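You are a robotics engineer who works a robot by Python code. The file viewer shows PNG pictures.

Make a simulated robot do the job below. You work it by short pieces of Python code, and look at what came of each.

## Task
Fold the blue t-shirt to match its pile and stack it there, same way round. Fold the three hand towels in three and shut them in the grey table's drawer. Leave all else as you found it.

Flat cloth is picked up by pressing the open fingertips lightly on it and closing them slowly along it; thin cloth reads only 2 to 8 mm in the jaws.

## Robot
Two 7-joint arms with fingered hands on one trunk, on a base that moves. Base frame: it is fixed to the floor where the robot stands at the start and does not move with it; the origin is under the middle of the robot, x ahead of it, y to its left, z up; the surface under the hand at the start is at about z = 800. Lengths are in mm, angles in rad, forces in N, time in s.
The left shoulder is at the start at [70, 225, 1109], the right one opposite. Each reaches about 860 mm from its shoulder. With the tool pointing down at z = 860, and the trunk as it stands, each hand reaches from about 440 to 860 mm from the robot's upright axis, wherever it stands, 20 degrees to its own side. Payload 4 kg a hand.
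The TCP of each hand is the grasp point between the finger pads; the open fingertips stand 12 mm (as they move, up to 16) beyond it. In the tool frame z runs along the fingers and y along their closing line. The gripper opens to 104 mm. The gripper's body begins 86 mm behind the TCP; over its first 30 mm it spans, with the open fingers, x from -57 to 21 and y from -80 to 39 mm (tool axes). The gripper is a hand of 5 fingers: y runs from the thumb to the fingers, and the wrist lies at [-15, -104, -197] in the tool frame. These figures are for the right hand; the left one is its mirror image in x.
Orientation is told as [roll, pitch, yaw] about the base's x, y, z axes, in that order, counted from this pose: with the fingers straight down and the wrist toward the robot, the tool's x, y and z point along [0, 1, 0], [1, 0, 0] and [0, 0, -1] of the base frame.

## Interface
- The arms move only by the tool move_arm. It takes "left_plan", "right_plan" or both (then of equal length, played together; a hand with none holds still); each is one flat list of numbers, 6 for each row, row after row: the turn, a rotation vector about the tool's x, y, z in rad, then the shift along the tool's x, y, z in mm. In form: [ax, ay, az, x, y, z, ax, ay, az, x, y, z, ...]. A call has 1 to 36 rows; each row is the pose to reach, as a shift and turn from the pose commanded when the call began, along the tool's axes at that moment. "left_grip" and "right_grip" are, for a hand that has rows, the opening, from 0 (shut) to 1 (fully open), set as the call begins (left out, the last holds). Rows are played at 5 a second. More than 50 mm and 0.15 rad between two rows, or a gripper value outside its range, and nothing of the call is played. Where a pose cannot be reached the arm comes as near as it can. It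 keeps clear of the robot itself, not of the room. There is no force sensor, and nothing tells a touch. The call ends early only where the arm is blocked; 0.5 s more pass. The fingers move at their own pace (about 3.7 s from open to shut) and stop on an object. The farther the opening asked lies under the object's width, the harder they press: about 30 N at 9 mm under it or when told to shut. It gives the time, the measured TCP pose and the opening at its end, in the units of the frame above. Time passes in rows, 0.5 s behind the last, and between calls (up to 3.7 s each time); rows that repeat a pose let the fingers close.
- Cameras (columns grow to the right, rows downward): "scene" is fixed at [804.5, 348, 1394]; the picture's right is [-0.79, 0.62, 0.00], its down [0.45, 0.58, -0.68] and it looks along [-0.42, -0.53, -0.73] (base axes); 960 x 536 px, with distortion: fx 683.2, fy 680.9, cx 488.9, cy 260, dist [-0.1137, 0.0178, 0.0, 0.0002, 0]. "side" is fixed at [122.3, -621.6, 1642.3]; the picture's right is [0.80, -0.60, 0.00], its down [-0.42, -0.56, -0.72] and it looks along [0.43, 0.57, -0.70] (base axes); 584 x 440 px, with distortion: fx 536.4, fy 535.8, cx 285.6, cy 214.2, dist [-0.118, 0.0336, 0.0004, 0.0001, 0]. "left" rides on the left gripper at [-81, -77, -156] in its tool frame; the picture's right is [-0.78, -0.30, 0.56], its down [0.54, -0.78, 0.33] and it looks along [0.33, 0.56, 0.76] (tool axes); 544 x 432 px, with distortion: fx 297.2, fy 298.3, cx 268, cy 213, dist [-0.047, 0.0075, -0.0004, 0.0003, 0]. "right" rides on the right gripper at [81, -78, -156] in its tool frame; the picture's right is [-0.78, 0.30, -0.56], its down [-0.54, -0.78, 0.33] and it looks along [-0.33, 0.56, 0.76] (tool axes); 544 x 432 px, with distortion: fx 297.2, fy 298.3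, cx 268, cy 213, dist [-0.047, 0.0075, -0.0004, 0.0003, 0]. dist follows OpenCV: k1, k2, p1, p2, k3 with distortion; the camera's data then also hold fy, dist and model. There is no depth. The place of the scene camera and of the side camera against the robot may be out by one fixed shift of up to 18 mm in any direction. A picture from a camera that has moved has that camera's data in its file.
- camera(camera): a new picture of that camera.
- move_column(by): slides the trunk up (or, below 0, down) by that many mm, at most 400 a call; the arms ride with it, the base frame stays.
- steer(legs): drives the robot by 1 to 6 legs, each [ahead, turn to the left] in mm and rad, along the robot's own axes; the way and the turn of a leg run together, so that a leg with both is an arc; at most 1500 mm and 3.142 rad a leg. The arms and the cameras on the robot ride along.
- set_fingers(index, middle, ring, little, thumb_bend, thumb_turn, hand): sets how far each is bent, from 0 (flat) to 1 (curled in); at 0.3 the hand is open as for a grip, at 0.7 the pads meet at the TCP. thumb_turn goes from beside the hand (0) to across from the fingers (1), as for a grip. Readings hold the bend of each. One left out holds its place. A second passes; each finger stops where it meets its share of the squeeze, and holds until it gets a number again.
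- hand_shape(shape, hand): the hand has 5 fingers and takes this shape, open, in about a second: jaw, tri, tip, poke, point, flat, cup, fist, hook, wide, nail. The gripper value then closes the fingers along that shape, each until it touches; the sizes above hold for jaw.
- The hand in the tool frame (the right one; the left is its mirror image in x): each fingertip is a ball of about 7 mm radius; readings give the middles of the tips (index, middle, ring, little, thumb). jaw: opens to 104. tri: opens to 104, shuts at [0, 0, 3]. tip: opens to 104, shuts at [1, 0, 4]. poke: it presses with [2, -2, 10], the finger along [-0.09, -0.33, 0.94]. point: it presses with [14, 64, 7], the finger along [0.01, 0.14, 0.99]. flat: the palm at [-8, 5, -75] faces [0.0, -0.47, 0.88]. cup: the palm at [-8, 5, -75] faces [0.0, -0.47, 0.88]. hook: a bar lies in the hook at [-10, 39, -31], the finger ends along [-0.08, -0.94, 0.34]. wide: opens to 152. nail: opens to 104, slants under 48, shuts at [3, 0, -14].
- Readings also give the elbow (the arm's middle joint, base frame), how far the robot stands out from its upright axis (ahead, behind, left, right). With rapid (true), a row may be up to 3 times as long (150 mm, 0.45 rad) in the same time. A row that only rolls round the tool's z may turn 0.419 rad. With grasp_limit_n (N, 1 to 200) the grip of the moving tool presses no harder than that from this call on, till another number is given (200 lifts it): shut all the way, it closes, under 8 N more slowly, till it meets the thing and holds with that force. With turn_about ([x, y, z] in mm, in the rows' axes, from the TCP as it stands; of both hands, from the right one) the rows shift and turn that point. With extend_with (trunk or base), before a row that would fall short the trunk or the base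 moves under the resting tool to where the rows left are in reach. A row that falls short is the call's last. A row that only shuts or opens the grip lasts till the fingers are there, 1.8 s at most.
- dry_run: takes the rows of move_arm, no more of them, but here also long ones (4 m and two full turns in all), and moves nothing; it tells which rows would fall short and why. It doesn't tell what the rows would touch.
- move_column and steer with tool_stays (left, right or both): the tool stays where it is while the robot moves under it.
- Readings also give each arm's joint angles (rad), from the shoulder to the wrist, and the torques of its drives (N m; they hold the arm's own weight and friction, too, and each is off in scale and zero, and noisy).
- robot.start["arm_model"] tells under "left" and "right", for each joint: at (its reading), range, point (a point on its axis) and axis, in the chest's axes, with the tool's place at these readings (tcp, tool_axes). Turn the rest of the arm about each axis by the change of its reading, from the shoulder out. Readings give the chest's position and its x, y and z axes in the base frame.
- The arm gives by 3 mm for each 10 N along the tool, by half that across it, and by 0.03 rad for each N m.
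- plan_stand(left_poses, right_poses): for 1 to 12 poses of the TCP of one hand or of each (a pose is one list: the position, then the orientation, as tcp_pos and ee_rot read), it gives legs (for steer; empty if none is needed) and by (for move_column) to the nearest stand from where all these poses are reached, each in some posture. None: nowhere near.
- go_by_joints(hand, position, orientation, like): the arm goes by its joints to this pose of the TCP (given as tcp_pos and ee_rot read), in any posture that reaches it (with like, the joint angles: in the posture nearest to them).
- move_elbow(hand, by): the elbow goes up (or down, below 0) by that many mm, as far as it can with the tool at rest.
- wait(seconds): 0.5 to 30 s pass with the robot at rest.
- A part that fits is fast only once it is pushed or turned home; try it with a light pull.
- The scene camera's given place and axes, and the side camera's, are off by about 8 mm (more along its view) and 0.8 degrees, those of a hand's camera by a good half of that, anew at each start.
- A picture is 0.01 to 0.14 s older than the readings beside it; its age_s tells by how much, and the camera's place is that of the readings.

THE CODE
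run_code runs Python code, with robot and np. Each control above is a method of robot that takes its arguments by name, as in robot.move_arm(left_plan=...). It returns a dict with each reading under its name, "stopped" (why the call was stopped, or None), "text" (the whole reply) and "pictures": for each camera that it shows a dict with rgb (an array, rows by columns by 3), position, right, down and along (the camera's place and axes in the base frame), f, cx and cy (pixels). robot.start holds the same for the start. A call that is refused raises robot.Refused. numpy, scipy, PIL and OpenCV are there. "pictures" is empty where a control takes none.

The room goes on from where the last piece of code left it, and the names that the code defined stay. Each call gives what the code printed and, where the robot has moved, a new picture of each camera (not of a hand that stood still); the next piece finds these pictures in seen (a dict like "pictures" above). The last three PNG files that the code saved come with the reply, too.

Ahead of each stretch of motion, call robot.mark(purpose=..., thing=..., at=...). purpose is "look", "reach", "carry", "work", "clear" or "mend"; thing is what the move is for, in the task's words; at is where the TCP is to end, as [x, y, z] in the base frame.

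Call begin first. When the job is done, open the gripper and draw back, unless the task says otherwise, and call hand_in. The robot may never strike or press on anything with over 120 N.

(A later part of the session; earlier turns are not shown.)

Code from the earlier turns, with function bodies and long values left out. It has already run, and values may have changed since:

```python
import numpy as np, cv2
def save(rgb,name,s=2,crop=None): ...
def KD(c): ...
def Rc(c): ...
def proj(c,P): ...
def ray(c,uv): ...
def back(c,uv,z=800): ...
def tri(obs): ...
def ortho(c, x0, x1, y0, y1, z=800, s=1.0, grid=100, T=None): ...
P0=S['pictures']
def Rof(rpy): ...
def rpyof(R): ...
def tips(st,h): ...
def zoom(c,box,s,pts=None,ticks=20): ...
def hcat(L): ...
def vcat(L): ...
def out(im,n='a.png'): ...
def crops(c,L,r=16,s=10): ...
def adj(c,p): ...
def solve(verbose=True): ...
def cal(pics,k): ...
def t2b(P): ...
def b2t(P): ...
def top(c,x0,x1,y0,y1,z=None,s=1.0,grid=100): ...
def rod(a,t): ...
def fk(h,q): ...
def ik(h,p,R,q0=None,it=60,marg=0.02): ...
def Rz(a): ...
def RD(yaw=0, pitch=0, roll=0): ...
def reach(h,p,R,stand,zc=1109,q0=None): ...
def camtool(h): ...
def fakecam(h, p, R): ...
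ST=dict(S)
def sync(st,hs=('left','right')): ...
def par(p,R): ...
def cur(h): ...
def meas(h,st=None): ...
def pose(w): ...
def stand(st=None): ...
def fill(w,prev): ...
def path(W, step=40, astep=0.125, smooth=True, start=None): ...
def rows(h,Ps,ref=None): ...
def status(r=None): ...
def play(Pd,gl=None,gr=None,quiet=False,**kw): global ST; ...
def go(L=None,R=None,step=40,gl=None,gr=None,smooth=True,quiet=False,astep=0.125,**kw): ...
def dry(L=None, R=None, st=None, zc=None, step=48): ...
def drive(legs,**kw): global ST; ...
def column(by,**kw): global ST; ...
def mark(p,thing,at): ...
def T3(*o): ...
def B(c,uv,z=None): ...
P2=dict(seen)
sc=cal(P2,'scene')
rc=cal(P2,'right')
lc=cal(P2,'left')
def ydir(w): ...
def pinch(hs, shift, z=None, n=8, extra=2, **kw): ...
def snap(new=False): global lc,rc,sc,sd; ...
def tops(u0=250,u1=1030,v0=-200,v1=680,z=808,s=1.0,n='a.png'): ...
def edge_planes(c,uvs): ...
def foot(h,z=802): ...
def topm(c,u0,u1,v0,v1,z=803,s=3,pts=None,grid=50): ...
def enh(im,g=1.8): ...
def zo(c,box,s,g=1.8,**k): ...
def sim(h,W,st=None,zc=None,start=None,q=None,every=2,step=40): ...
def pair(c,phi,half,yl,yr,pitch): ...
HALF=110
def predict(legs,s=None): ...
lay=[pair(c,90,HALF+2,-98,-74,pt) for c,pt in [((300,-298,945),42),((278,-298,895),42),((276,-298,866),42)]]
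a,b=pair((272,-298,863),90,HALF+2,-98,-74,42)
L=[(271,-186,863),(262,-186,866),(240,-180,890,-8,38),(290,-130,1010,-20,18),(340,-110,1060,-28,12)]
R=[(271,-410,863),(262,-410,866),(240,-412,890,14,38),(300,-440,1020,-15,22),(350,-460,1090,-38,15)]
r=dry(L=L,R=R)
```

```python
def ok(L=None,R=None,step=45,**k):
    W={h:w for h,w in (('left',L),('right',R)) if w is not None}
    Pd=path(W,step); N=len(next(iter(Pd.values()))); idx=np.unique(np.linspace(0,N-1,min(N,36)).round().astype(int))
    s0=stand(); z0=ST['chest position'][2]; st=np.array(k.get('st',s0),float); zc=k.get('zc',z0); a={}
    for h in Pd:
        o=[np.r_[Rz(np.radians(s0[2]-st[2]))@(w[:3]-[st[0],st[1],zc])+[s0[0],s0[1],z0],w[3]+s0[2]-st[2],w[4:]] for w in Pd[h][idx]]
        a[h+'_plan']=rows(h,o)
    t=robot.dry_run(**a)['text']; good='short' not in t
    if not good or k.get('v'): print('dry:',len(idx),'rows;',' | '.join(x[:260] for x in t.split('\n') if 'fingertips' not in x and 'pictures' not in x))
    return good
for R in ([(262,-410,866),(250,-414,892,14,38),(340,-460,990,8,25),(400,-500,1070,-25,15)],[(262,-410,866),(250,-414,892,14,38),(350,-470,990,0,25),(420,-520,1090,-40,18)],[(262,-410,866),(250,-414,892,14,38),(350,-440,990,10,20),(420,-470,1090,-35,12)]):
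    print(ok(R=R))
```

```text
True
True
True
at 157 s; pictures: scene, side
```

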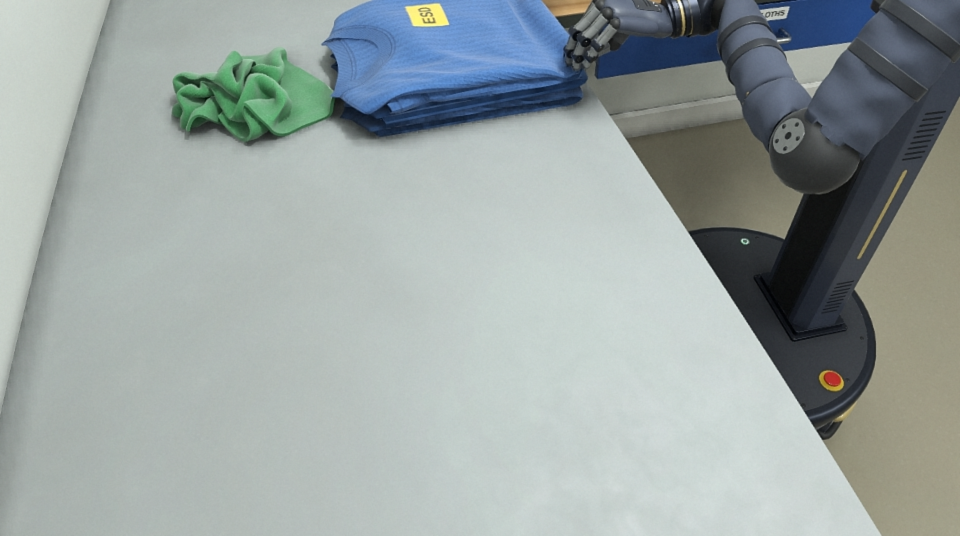

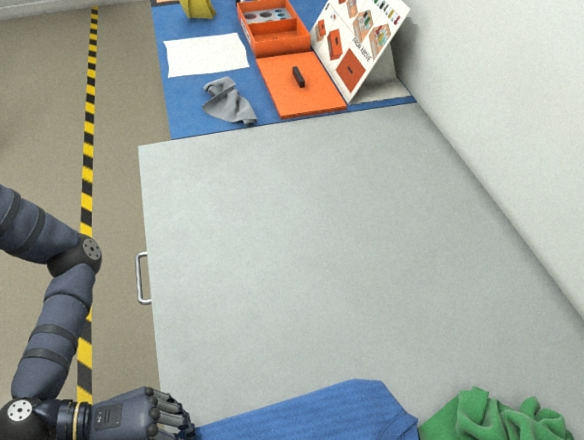

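```python
L=[(271,-186,863),(260,-186,866),(244,-182,895,-8,38),(300,-140,1000,-15,22),(370,-120,1060,-22,15)]
R=[(271,-410,863),(260,-410,866),(246,-414,895,14,38),(345,-455,1000,4,24),(385,-470,1095,-52,14)]
if ok(L=L,R=R):
    mark('clear','blue t-shirt',L[-1])
    go(L=L[:2],R=R[:2],step=[0.3,4],gl=0.36,gr=0.36,quiet=True)
    go(L=L[2:],R=R[2:],step=[16,35,35])
```

```text
left [ 370.3 -119.3 1059.6  -21.8   15.2   -0.1] gap 38.2 q [ 0.94  0.24 -0.87  2.14  0.35 -1.78  0.81] elbow [ 225.  189. 1023.]
right [ 385.7 -469.6 1094.9  -52.1   14.     0.1] gap 39.0 q [ 1.21  0.98 -0.94  2.05  0.56 -2.01  1.43] elbow [  95. -582. 1147.]
stand [-130.7  -76.1   -3.8] chest z 1205.2 stopped None t 163.7
at 164 s; pictures: scene, right, left, side
```

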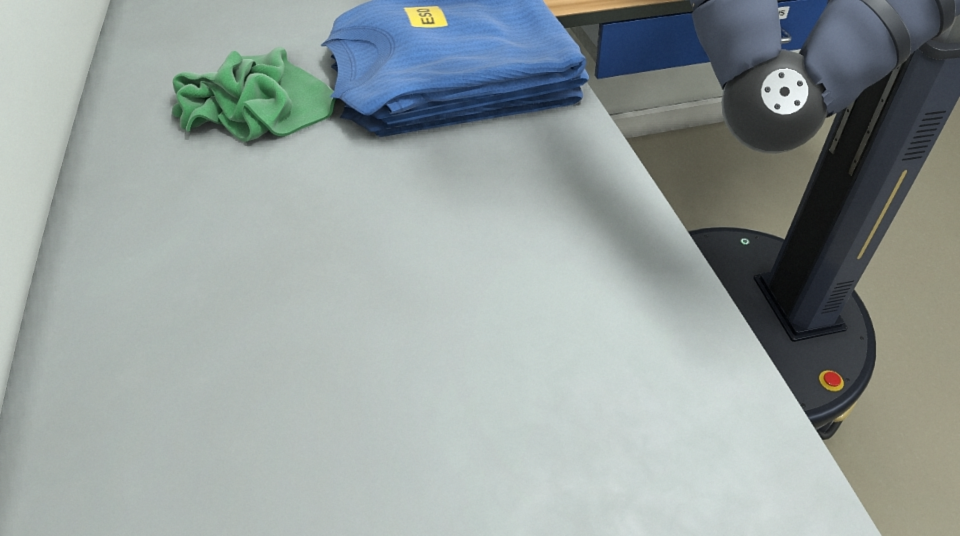

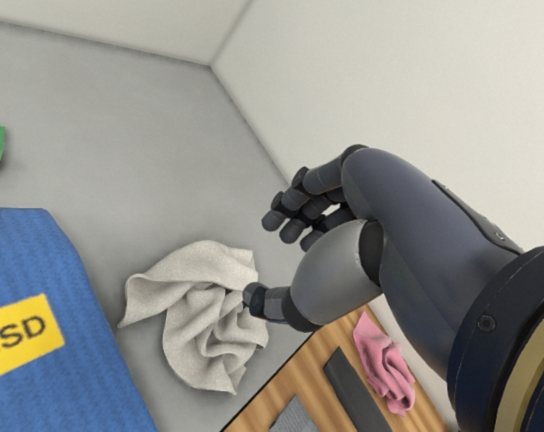

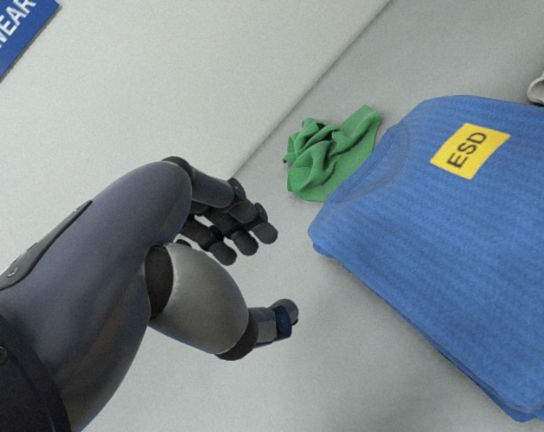

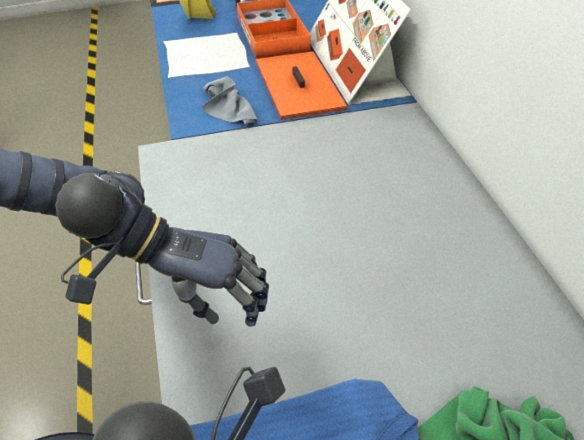

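```python
snap(); P3=dict(seen); S3=dict(ST)
out(top(rc,-300,1050,-1100,-250,z=805,s=1.0),'a.png')
out(hcat([zoom(rc,(100,220,470,432),3.4),zoom(sc,(310,0,600,150),2.2)]),'b.png')
print('logo',); T3((sc,(404,7)),(lc,(465,123)));T3((sc,(412,27)),(lc,(429,160)));T3((sc,(412,27)),(lc,(465,123)));T3((sc,(448,25)),(lc,(469,179)));T3((sc,(441,5)),(lc,(510,137)))
print(B(rc,[(210,66)],800))
```

```text
logo
[ 481.8 -398.7  866.3] [0.4 0.4]
[ 482.5 -329.9  867.9] [1.3 1.3]
[ 481.2 -398.6  845. ] [15.6 15.6]
[ 426.5 -326.7  862.9] [0.2 0.2]
[ 422.8 -394.   863.3] [0.1 0.1]
[[ 1013.5 -1025.8   800. ]]
at 164 s; pictures: a.png, b.png
```

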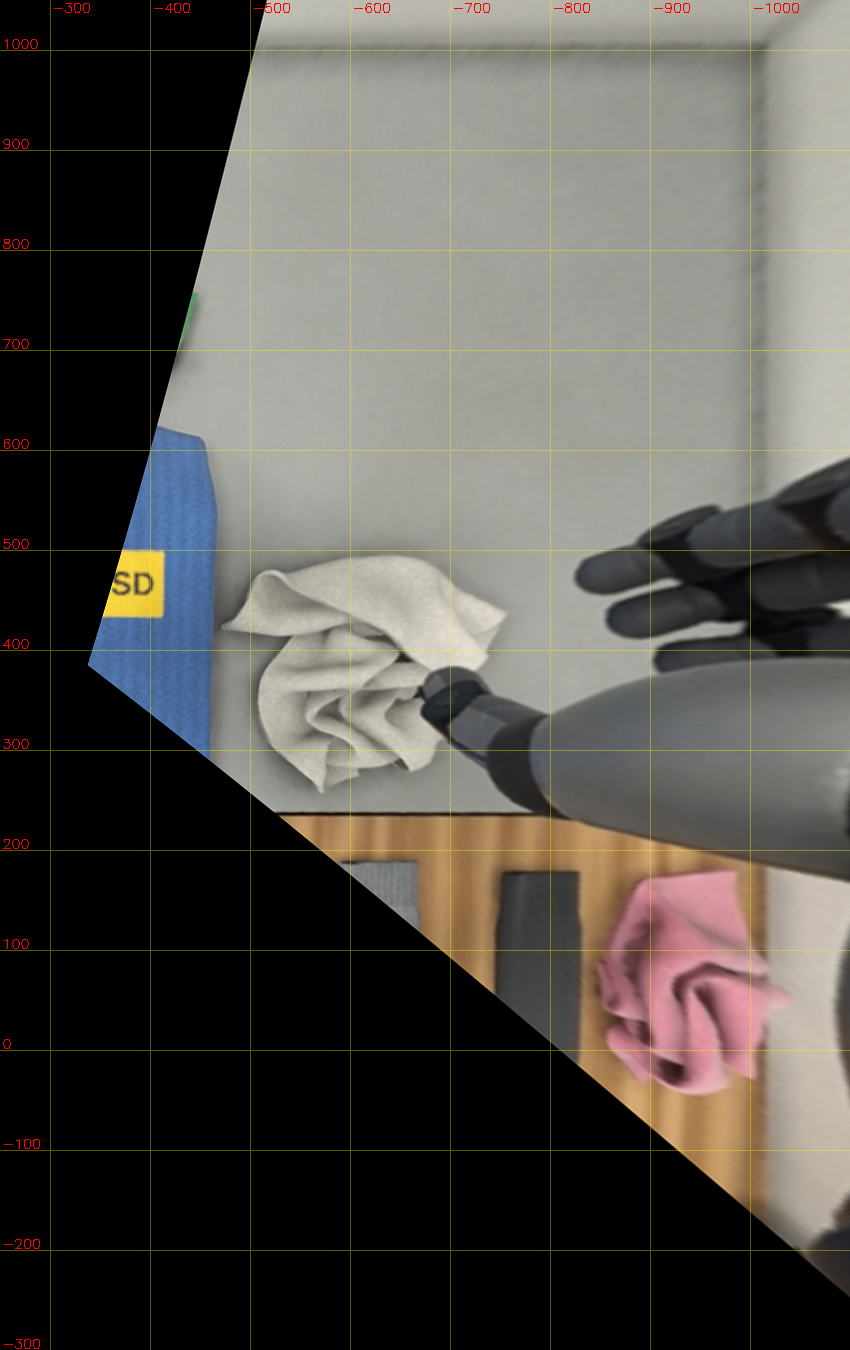

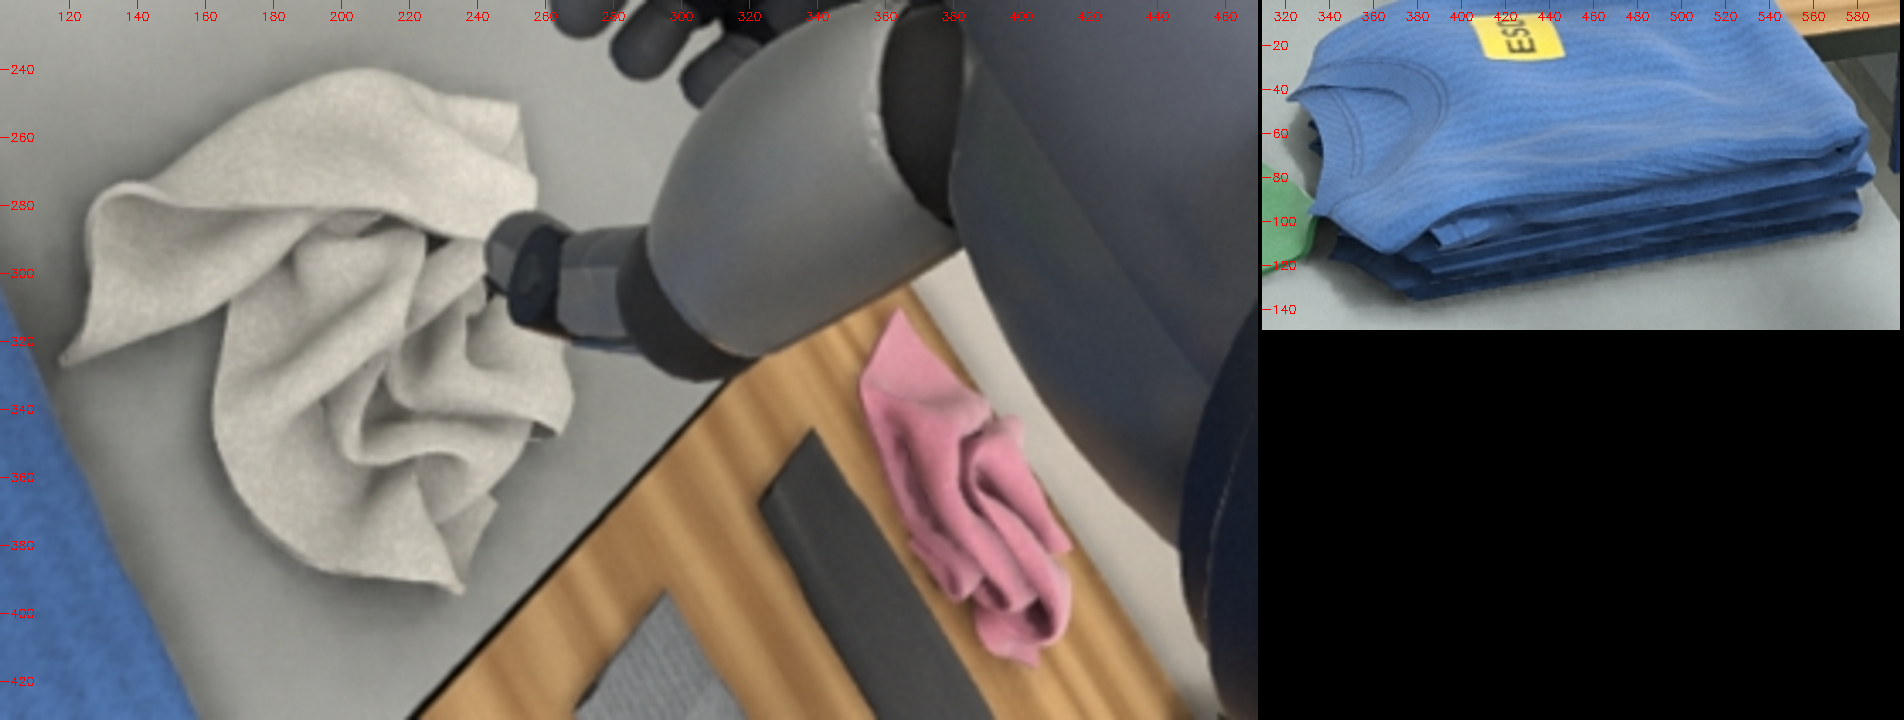

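```python
mark('reach','hand towels',(150,-690,1095))
drive([[0,np.radians(-32)]])
snap(True); out(top(rc,-700,700,-1100,-250,z=805,s=1.0),'a.png')
```

```text
left [ 269.6 -380.  1059.8  -53.9   15.2   -0.1] gap 38.2 q [ 0.94  0.24 -0.87  2.14  0.35 -1.78  0.81] elbow [ 311.  -41. 1023.]
right [  97.6 -683.8 1095.1  -84.1   14.     0.1] gap 39.0 q [ 1.21  0.98 -0.94  2.05  0.56 -2.02  1.43] elbow [-207. -624. 1147.]
stand [-133.6  -76.8  -35.8] chest z 1205.2 stopped None t 166.0
at 166 s; pictures: scene, right, left, side, a.png
```

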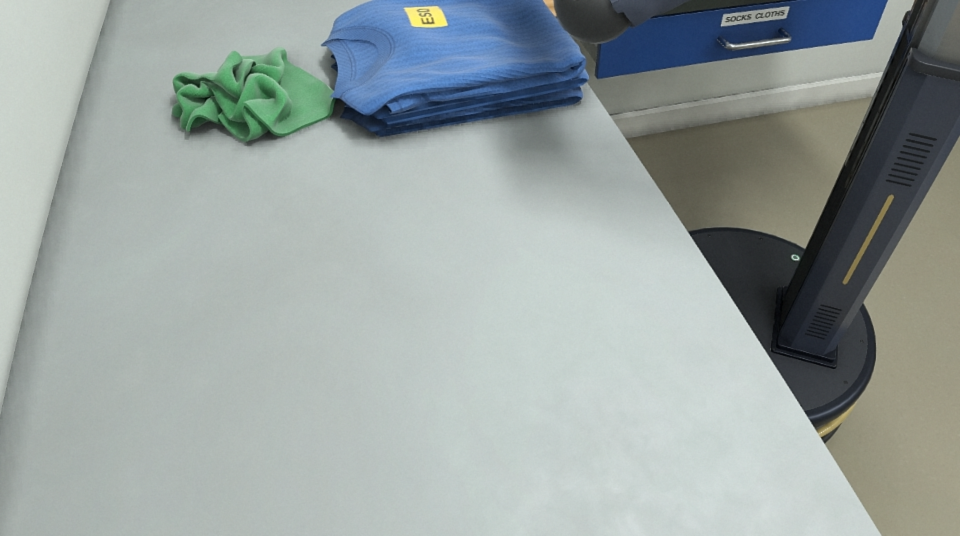

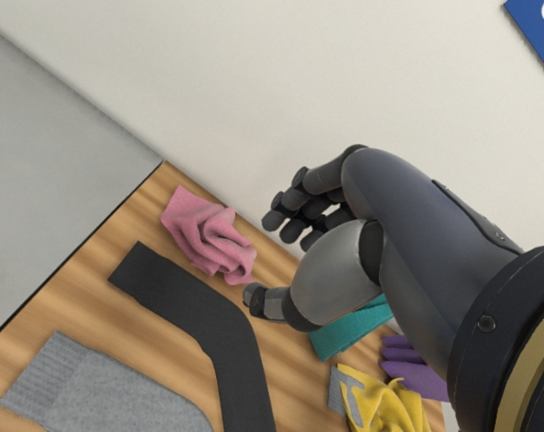

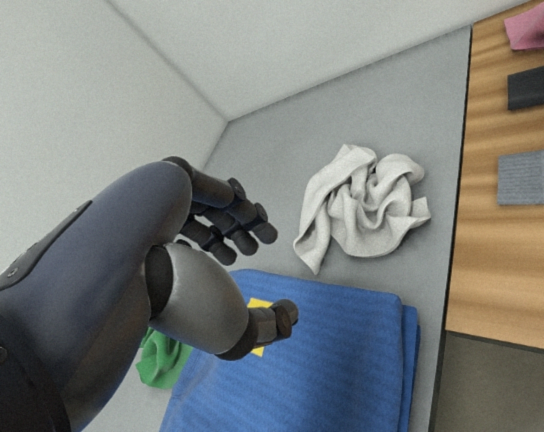

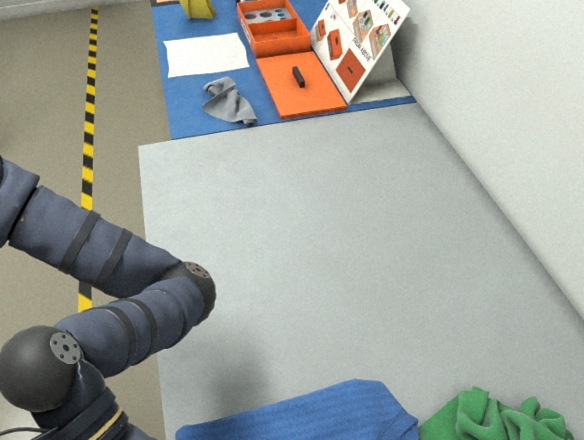

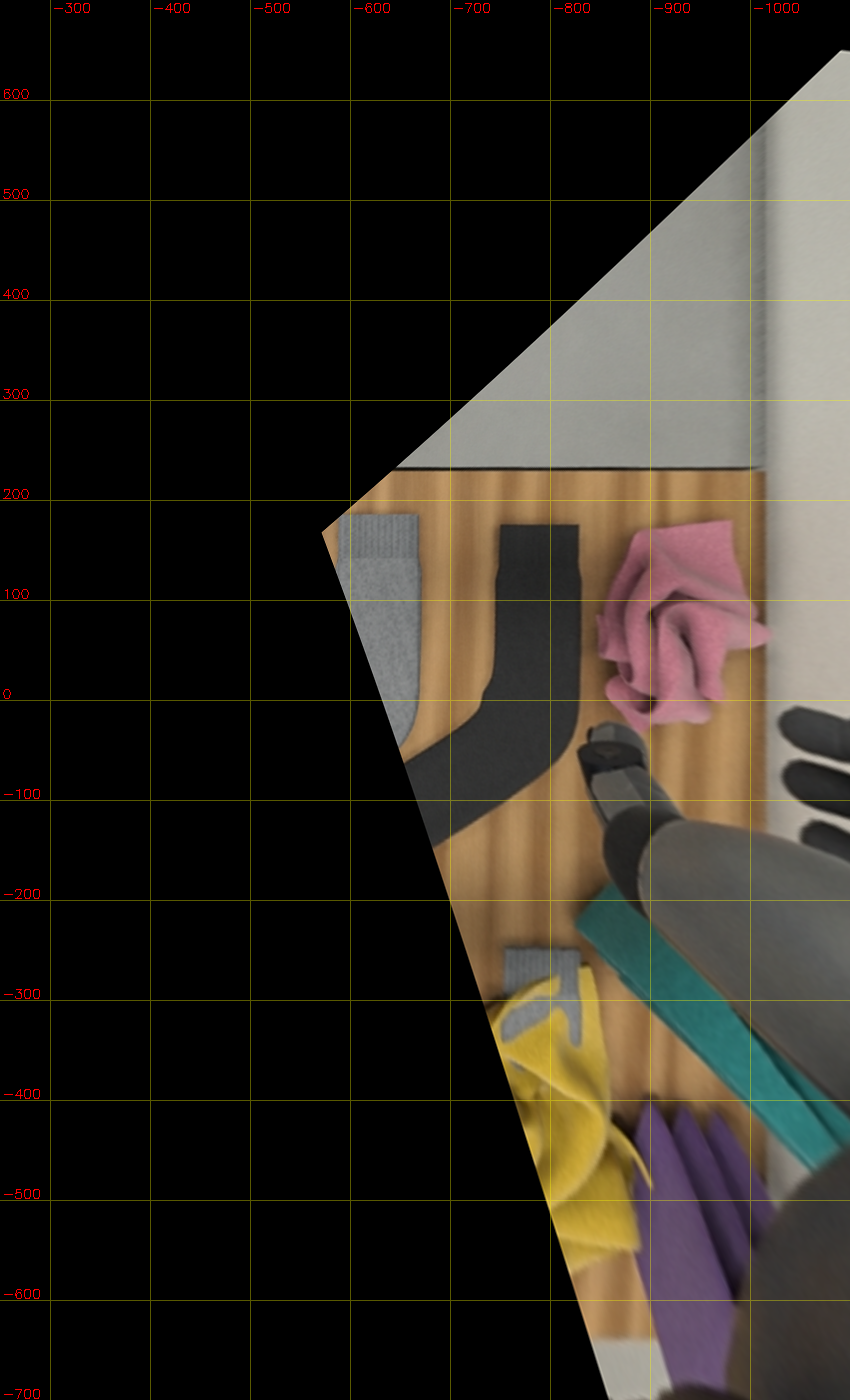

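```python
snap(); P4=dict(seen); S4=dict(ST)
out(hcat([zoom(rc,(150,170,280,300),6.5),zoom(rc,(290,280,460,432),5.5)]),'a.png')
out(hcat([zoom(lc,(280,130,450,290),5.5),zoom(cal(P0,'right'),(320,295,460,432),6)]),'b.png')
out(zoom(cal(P2,'scene'),(160,35,345,150),8),'c.png')
```

```text
at 166 s; pictures: a.png, b.png, c.png
```

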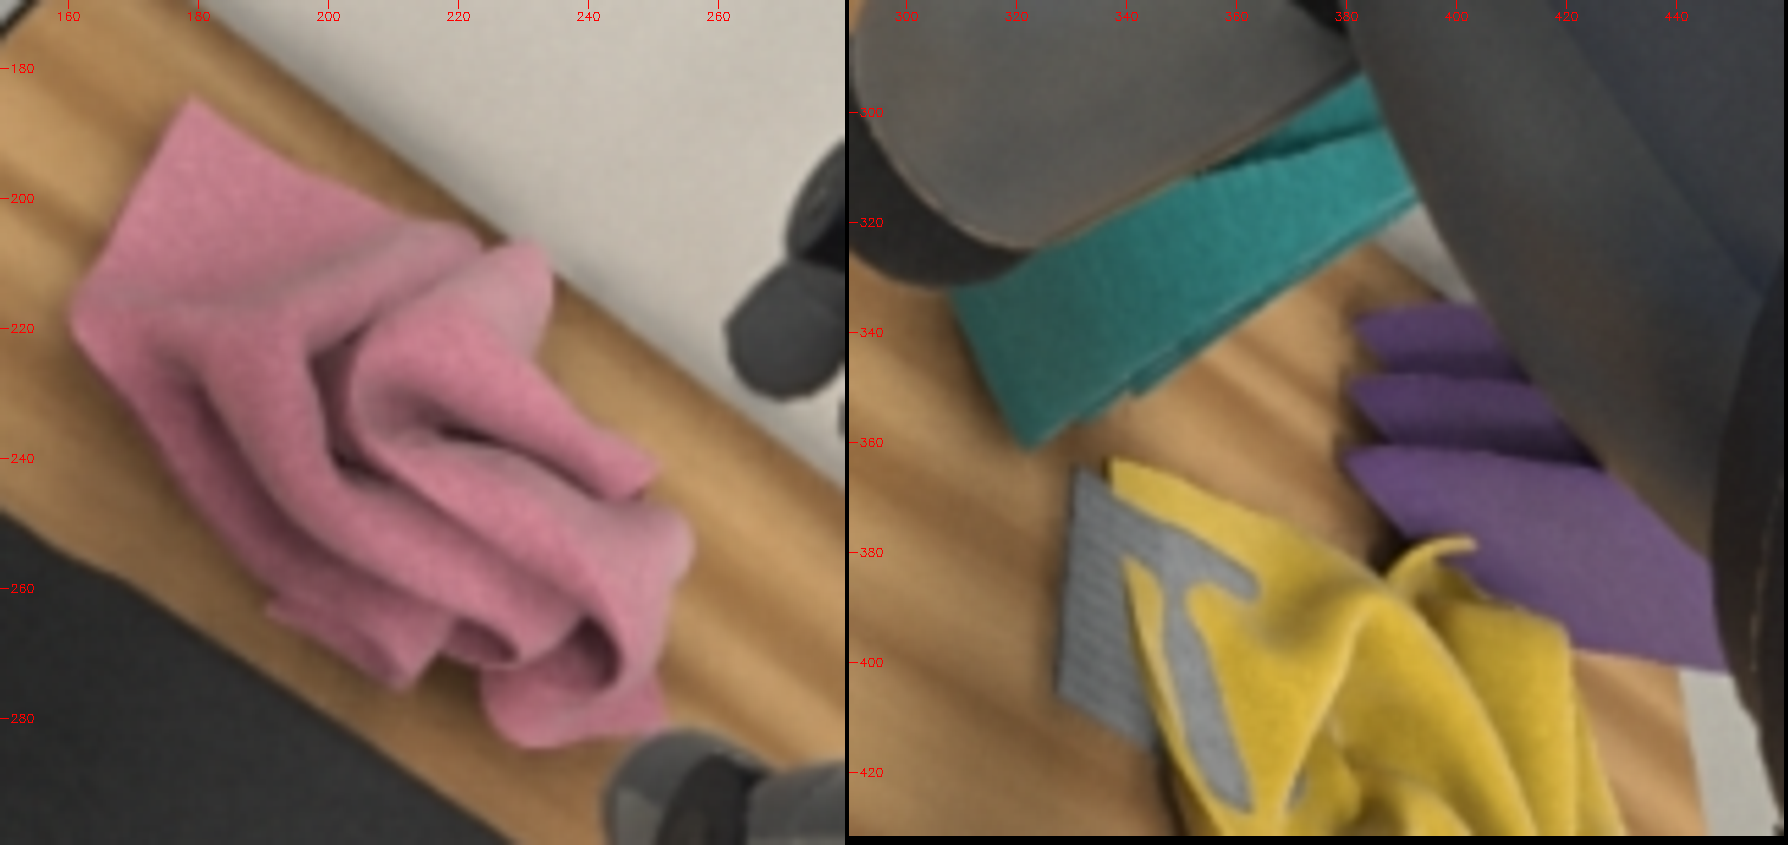

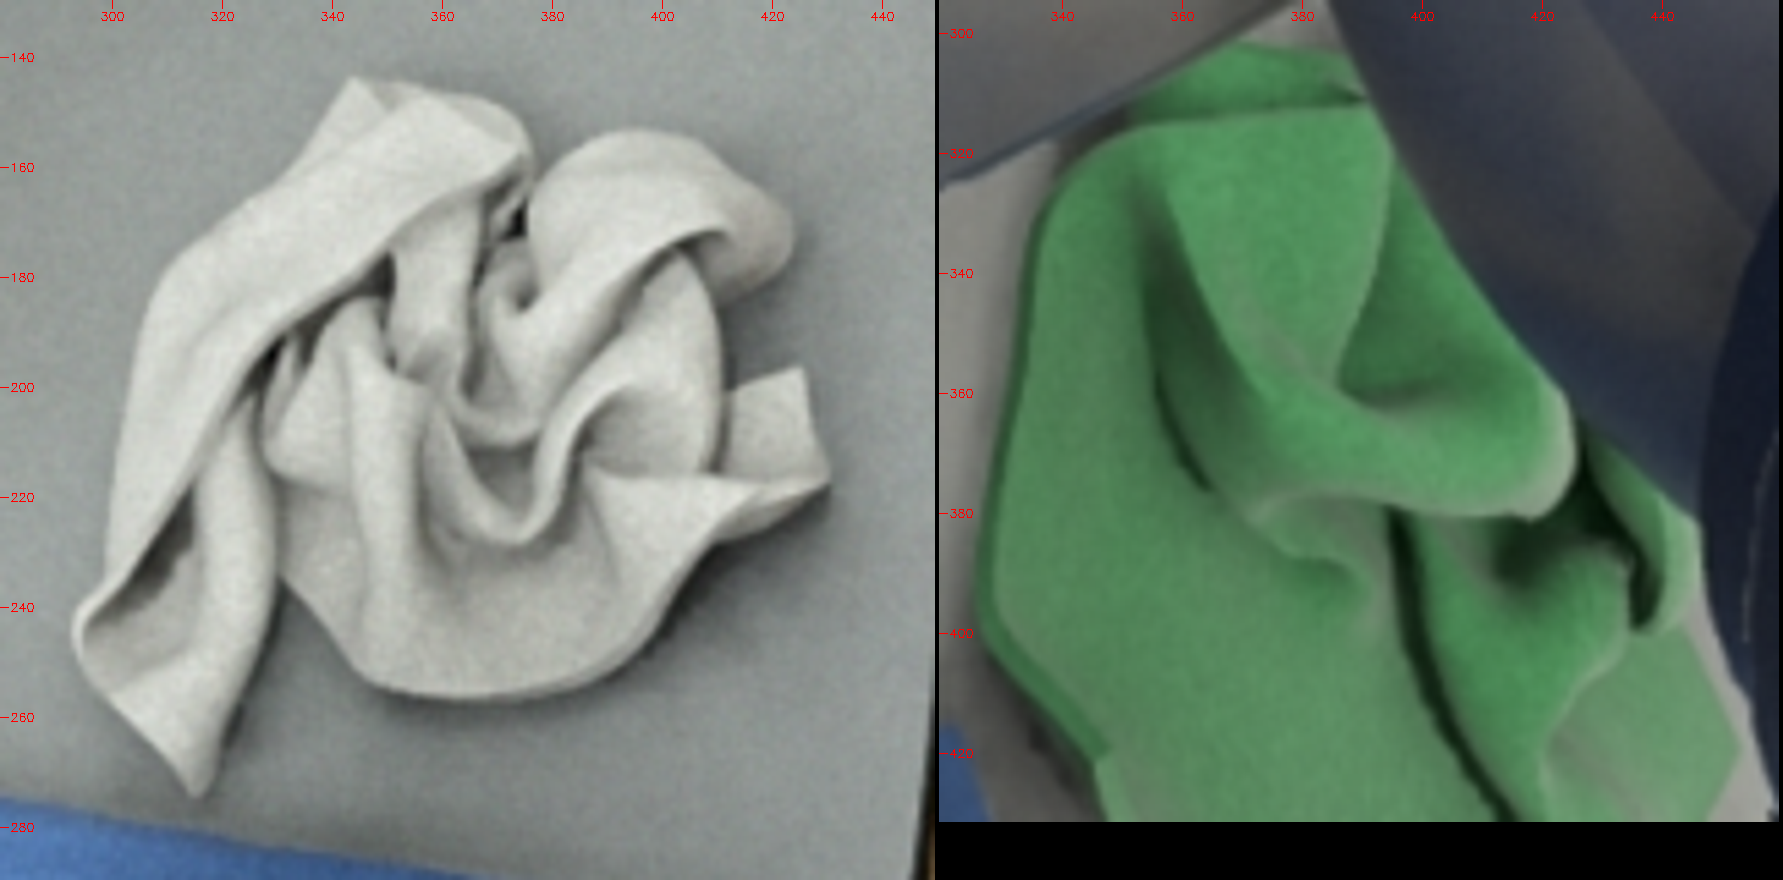

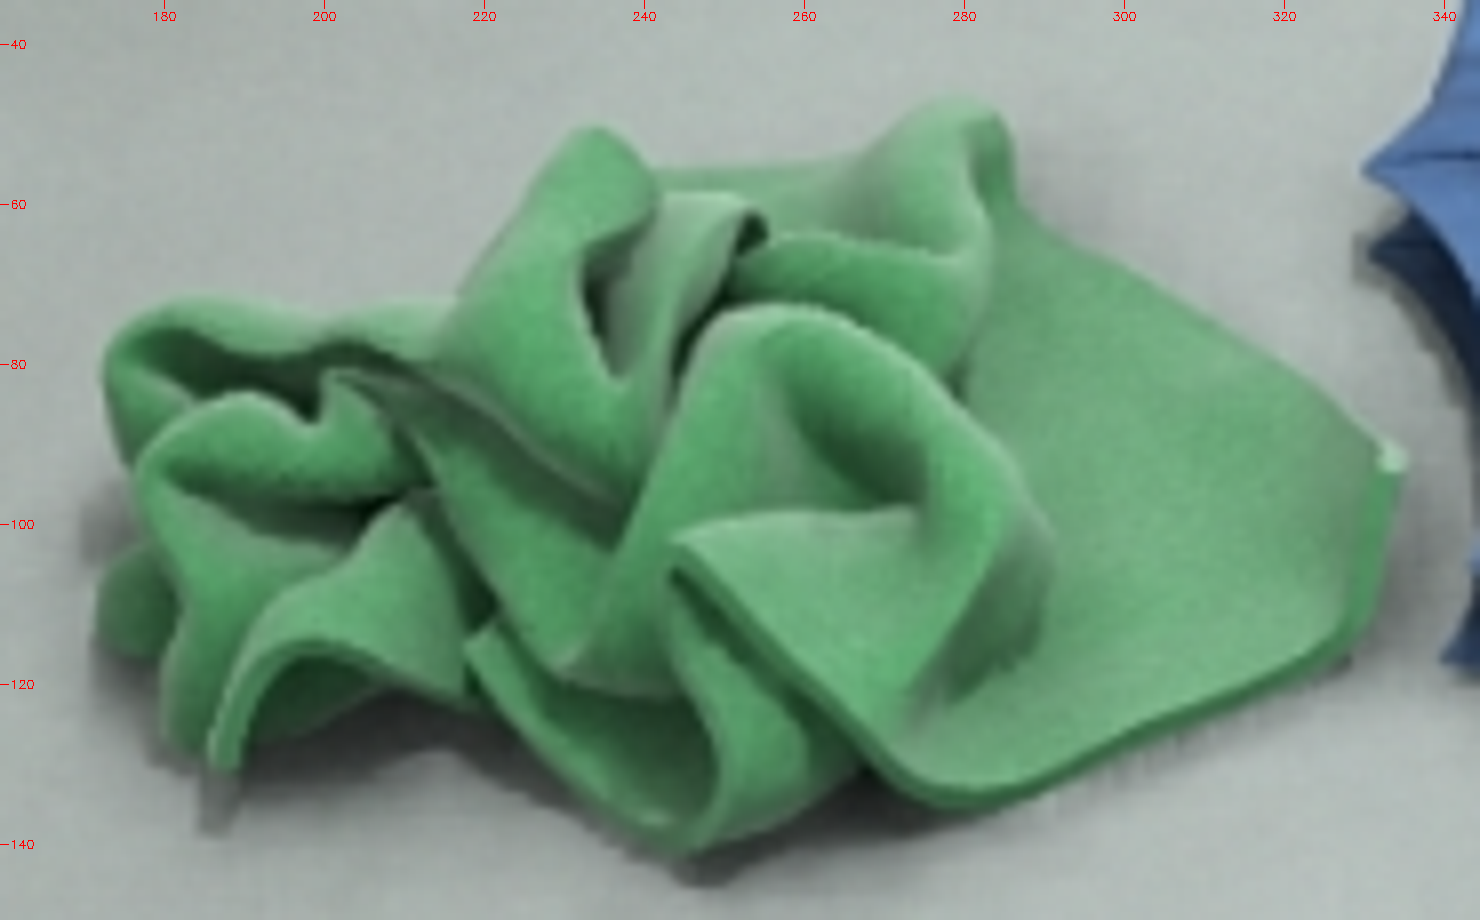

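```python
for base,tp in [((322,360),(392,317)),((380,363),(448,401))]:
    p=back(rc,[base],800)[0]; zs=np.arange(800,1250,10); uv=proj(rc,np.c_[np.full(len(zs),p[0]),np.full(len(zs),p[1]),zs]); i=np.argmin(np.linalg.norm(uv-tp,axis=1)); print(b2t(p).round(),zs[i],uv[i].round(),uv[30].round())
print(ok(R=[(70,-610,1110,-88,14,0)]))
```

```text
[-230. -830.  800.] 970 [399. 336.] [482. 309.]
[-409. -904.  800.] 930 [433. 349.] [525. 323.]
True
at 166 s; pictures: scene, side
```

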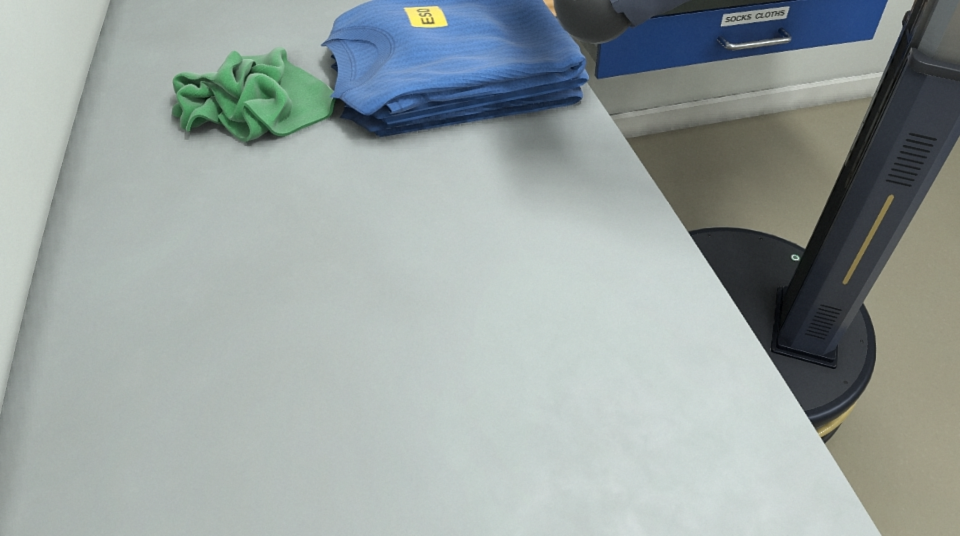

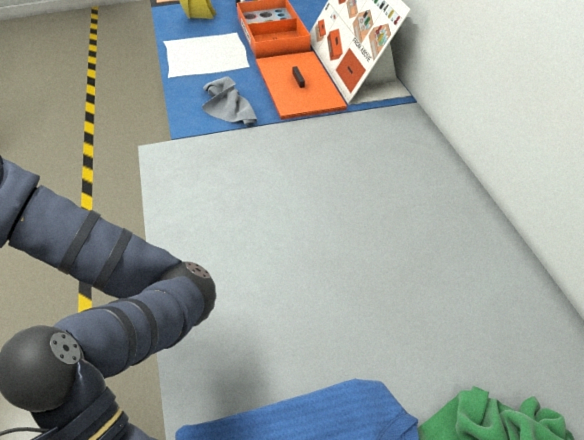

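```python
drive([[0,np.radians(-40)]])
snap(True); out(hcat([top(rc,-750,250,-1100,-350,z=805,s=1.1),top(lc,-400,600,-1100,-350,z=805,s=1.1)]),'a.png')
```

```text
left [ -16.8 -566.2 1059.3  -93.7   15.2   -0.1] gap 38.2 q [ 0.93  0.24 -0.87  2.14  0.35 -1.78  0.81] elbow [ 231. -332. 1023.]
right [-343.4 -689.8 1095.1 -123.9   14.     0. ] gap 39.0 q [ 1.21  0.98 -0.94  2.05  0.56 -2.02  1.43] elbow [-540. -449. 1147.]
stand [-128.   -79.9  -75.6] chest z 1205.2 stopped None t 168.4
at 168 s; pictures: scene, right, left, side, a.png
```

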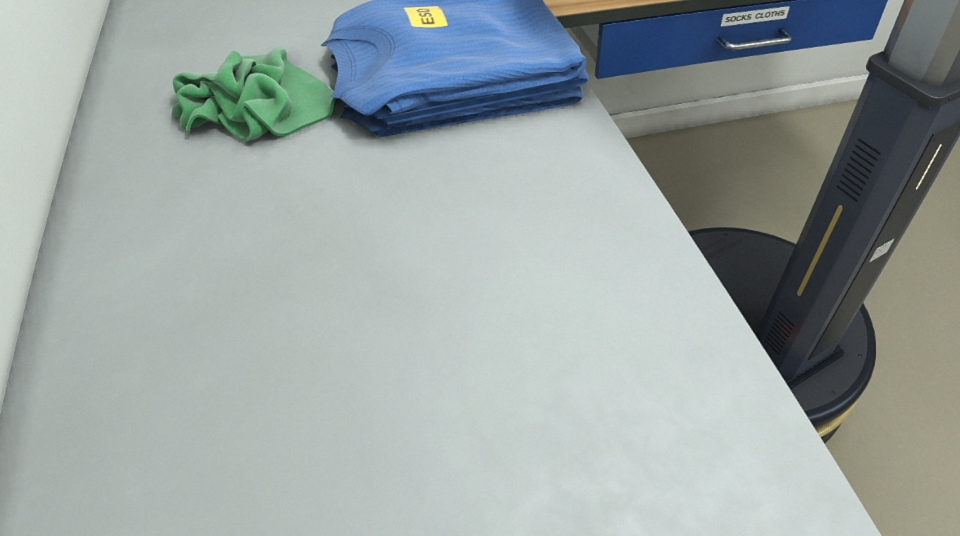

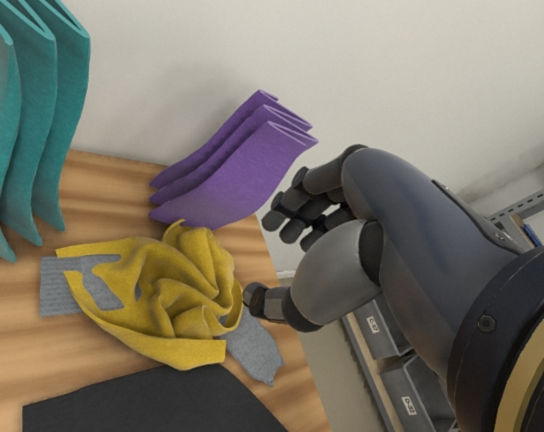

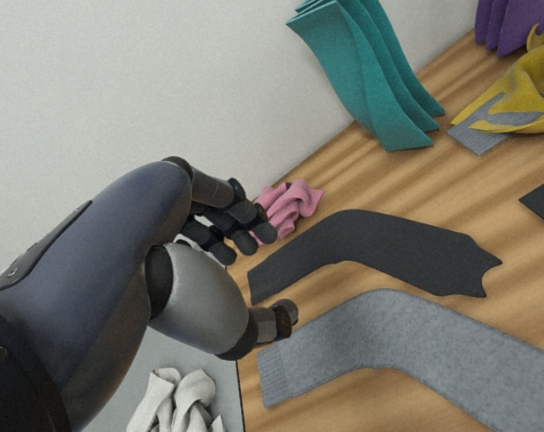

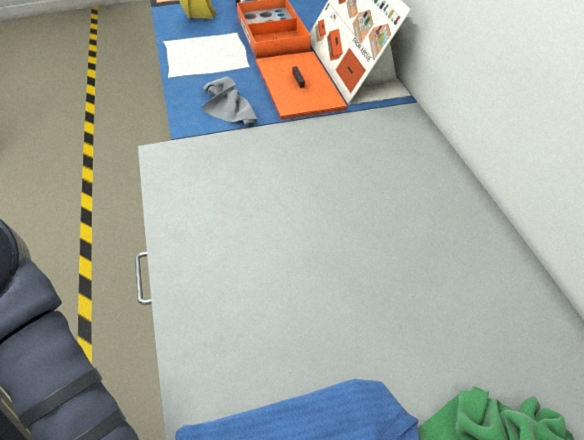

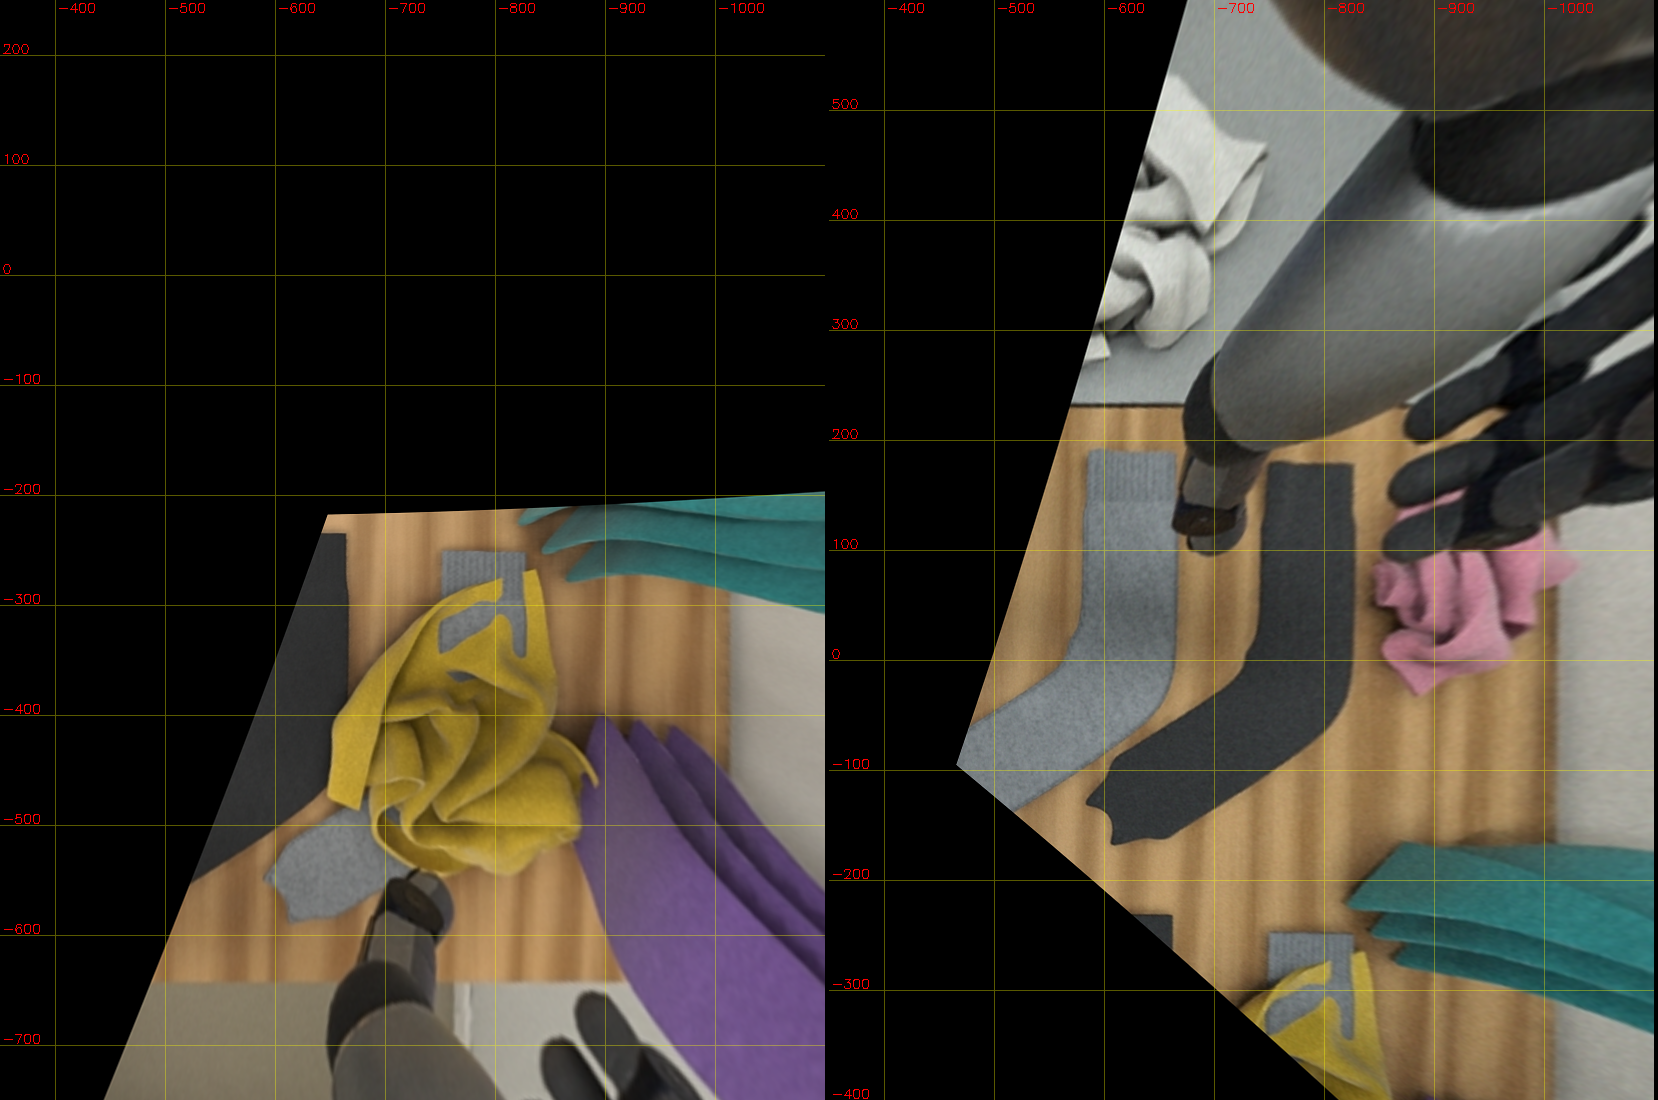

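```python
snap(); P5=dict(seen); S5=dict(ST)
r3=cal(P3,'right'); l4=cal(P4,'left'); r4=cal(P4,'right')
out(zoom(rc,(30,200,290,400),7),'a.png')
out(hcat([zoom(r4,(320,350,450,432),7),zoom(lc,(435,10,544,165),6)]),'b.png')
print('white'); WC=[T3((l4,a),(r3,b)) for a,b in [((315,275),(118,327)),((343,144),(252,250)),((430,218),(236,394)),((425,196),(246,368)),((293,245),(130,274)),((375,158),(257,280))]]
print('teal top',); T3((rc,(0,27)),(lc,(287,24)))
```

```text
white
[ 421.9 -467.5  809.8] [2.2 2.2]
[ 433.8 -731.5  827.2] [1.8 1.8]
[ 260.4 -564.2  815.2] [1.6 1.6]
[ 274.9 -607.7  804.7] [1. 1.]
[ 478.9 -511.1  819.2] [0.8 0.8]
[ 381.  -721.4  795.3] [10.1 10.1]
teal top
[-172.7 -907.2 1058. ] [28.7 28.7]
at 168 s; pictures: a.png, b.png
```

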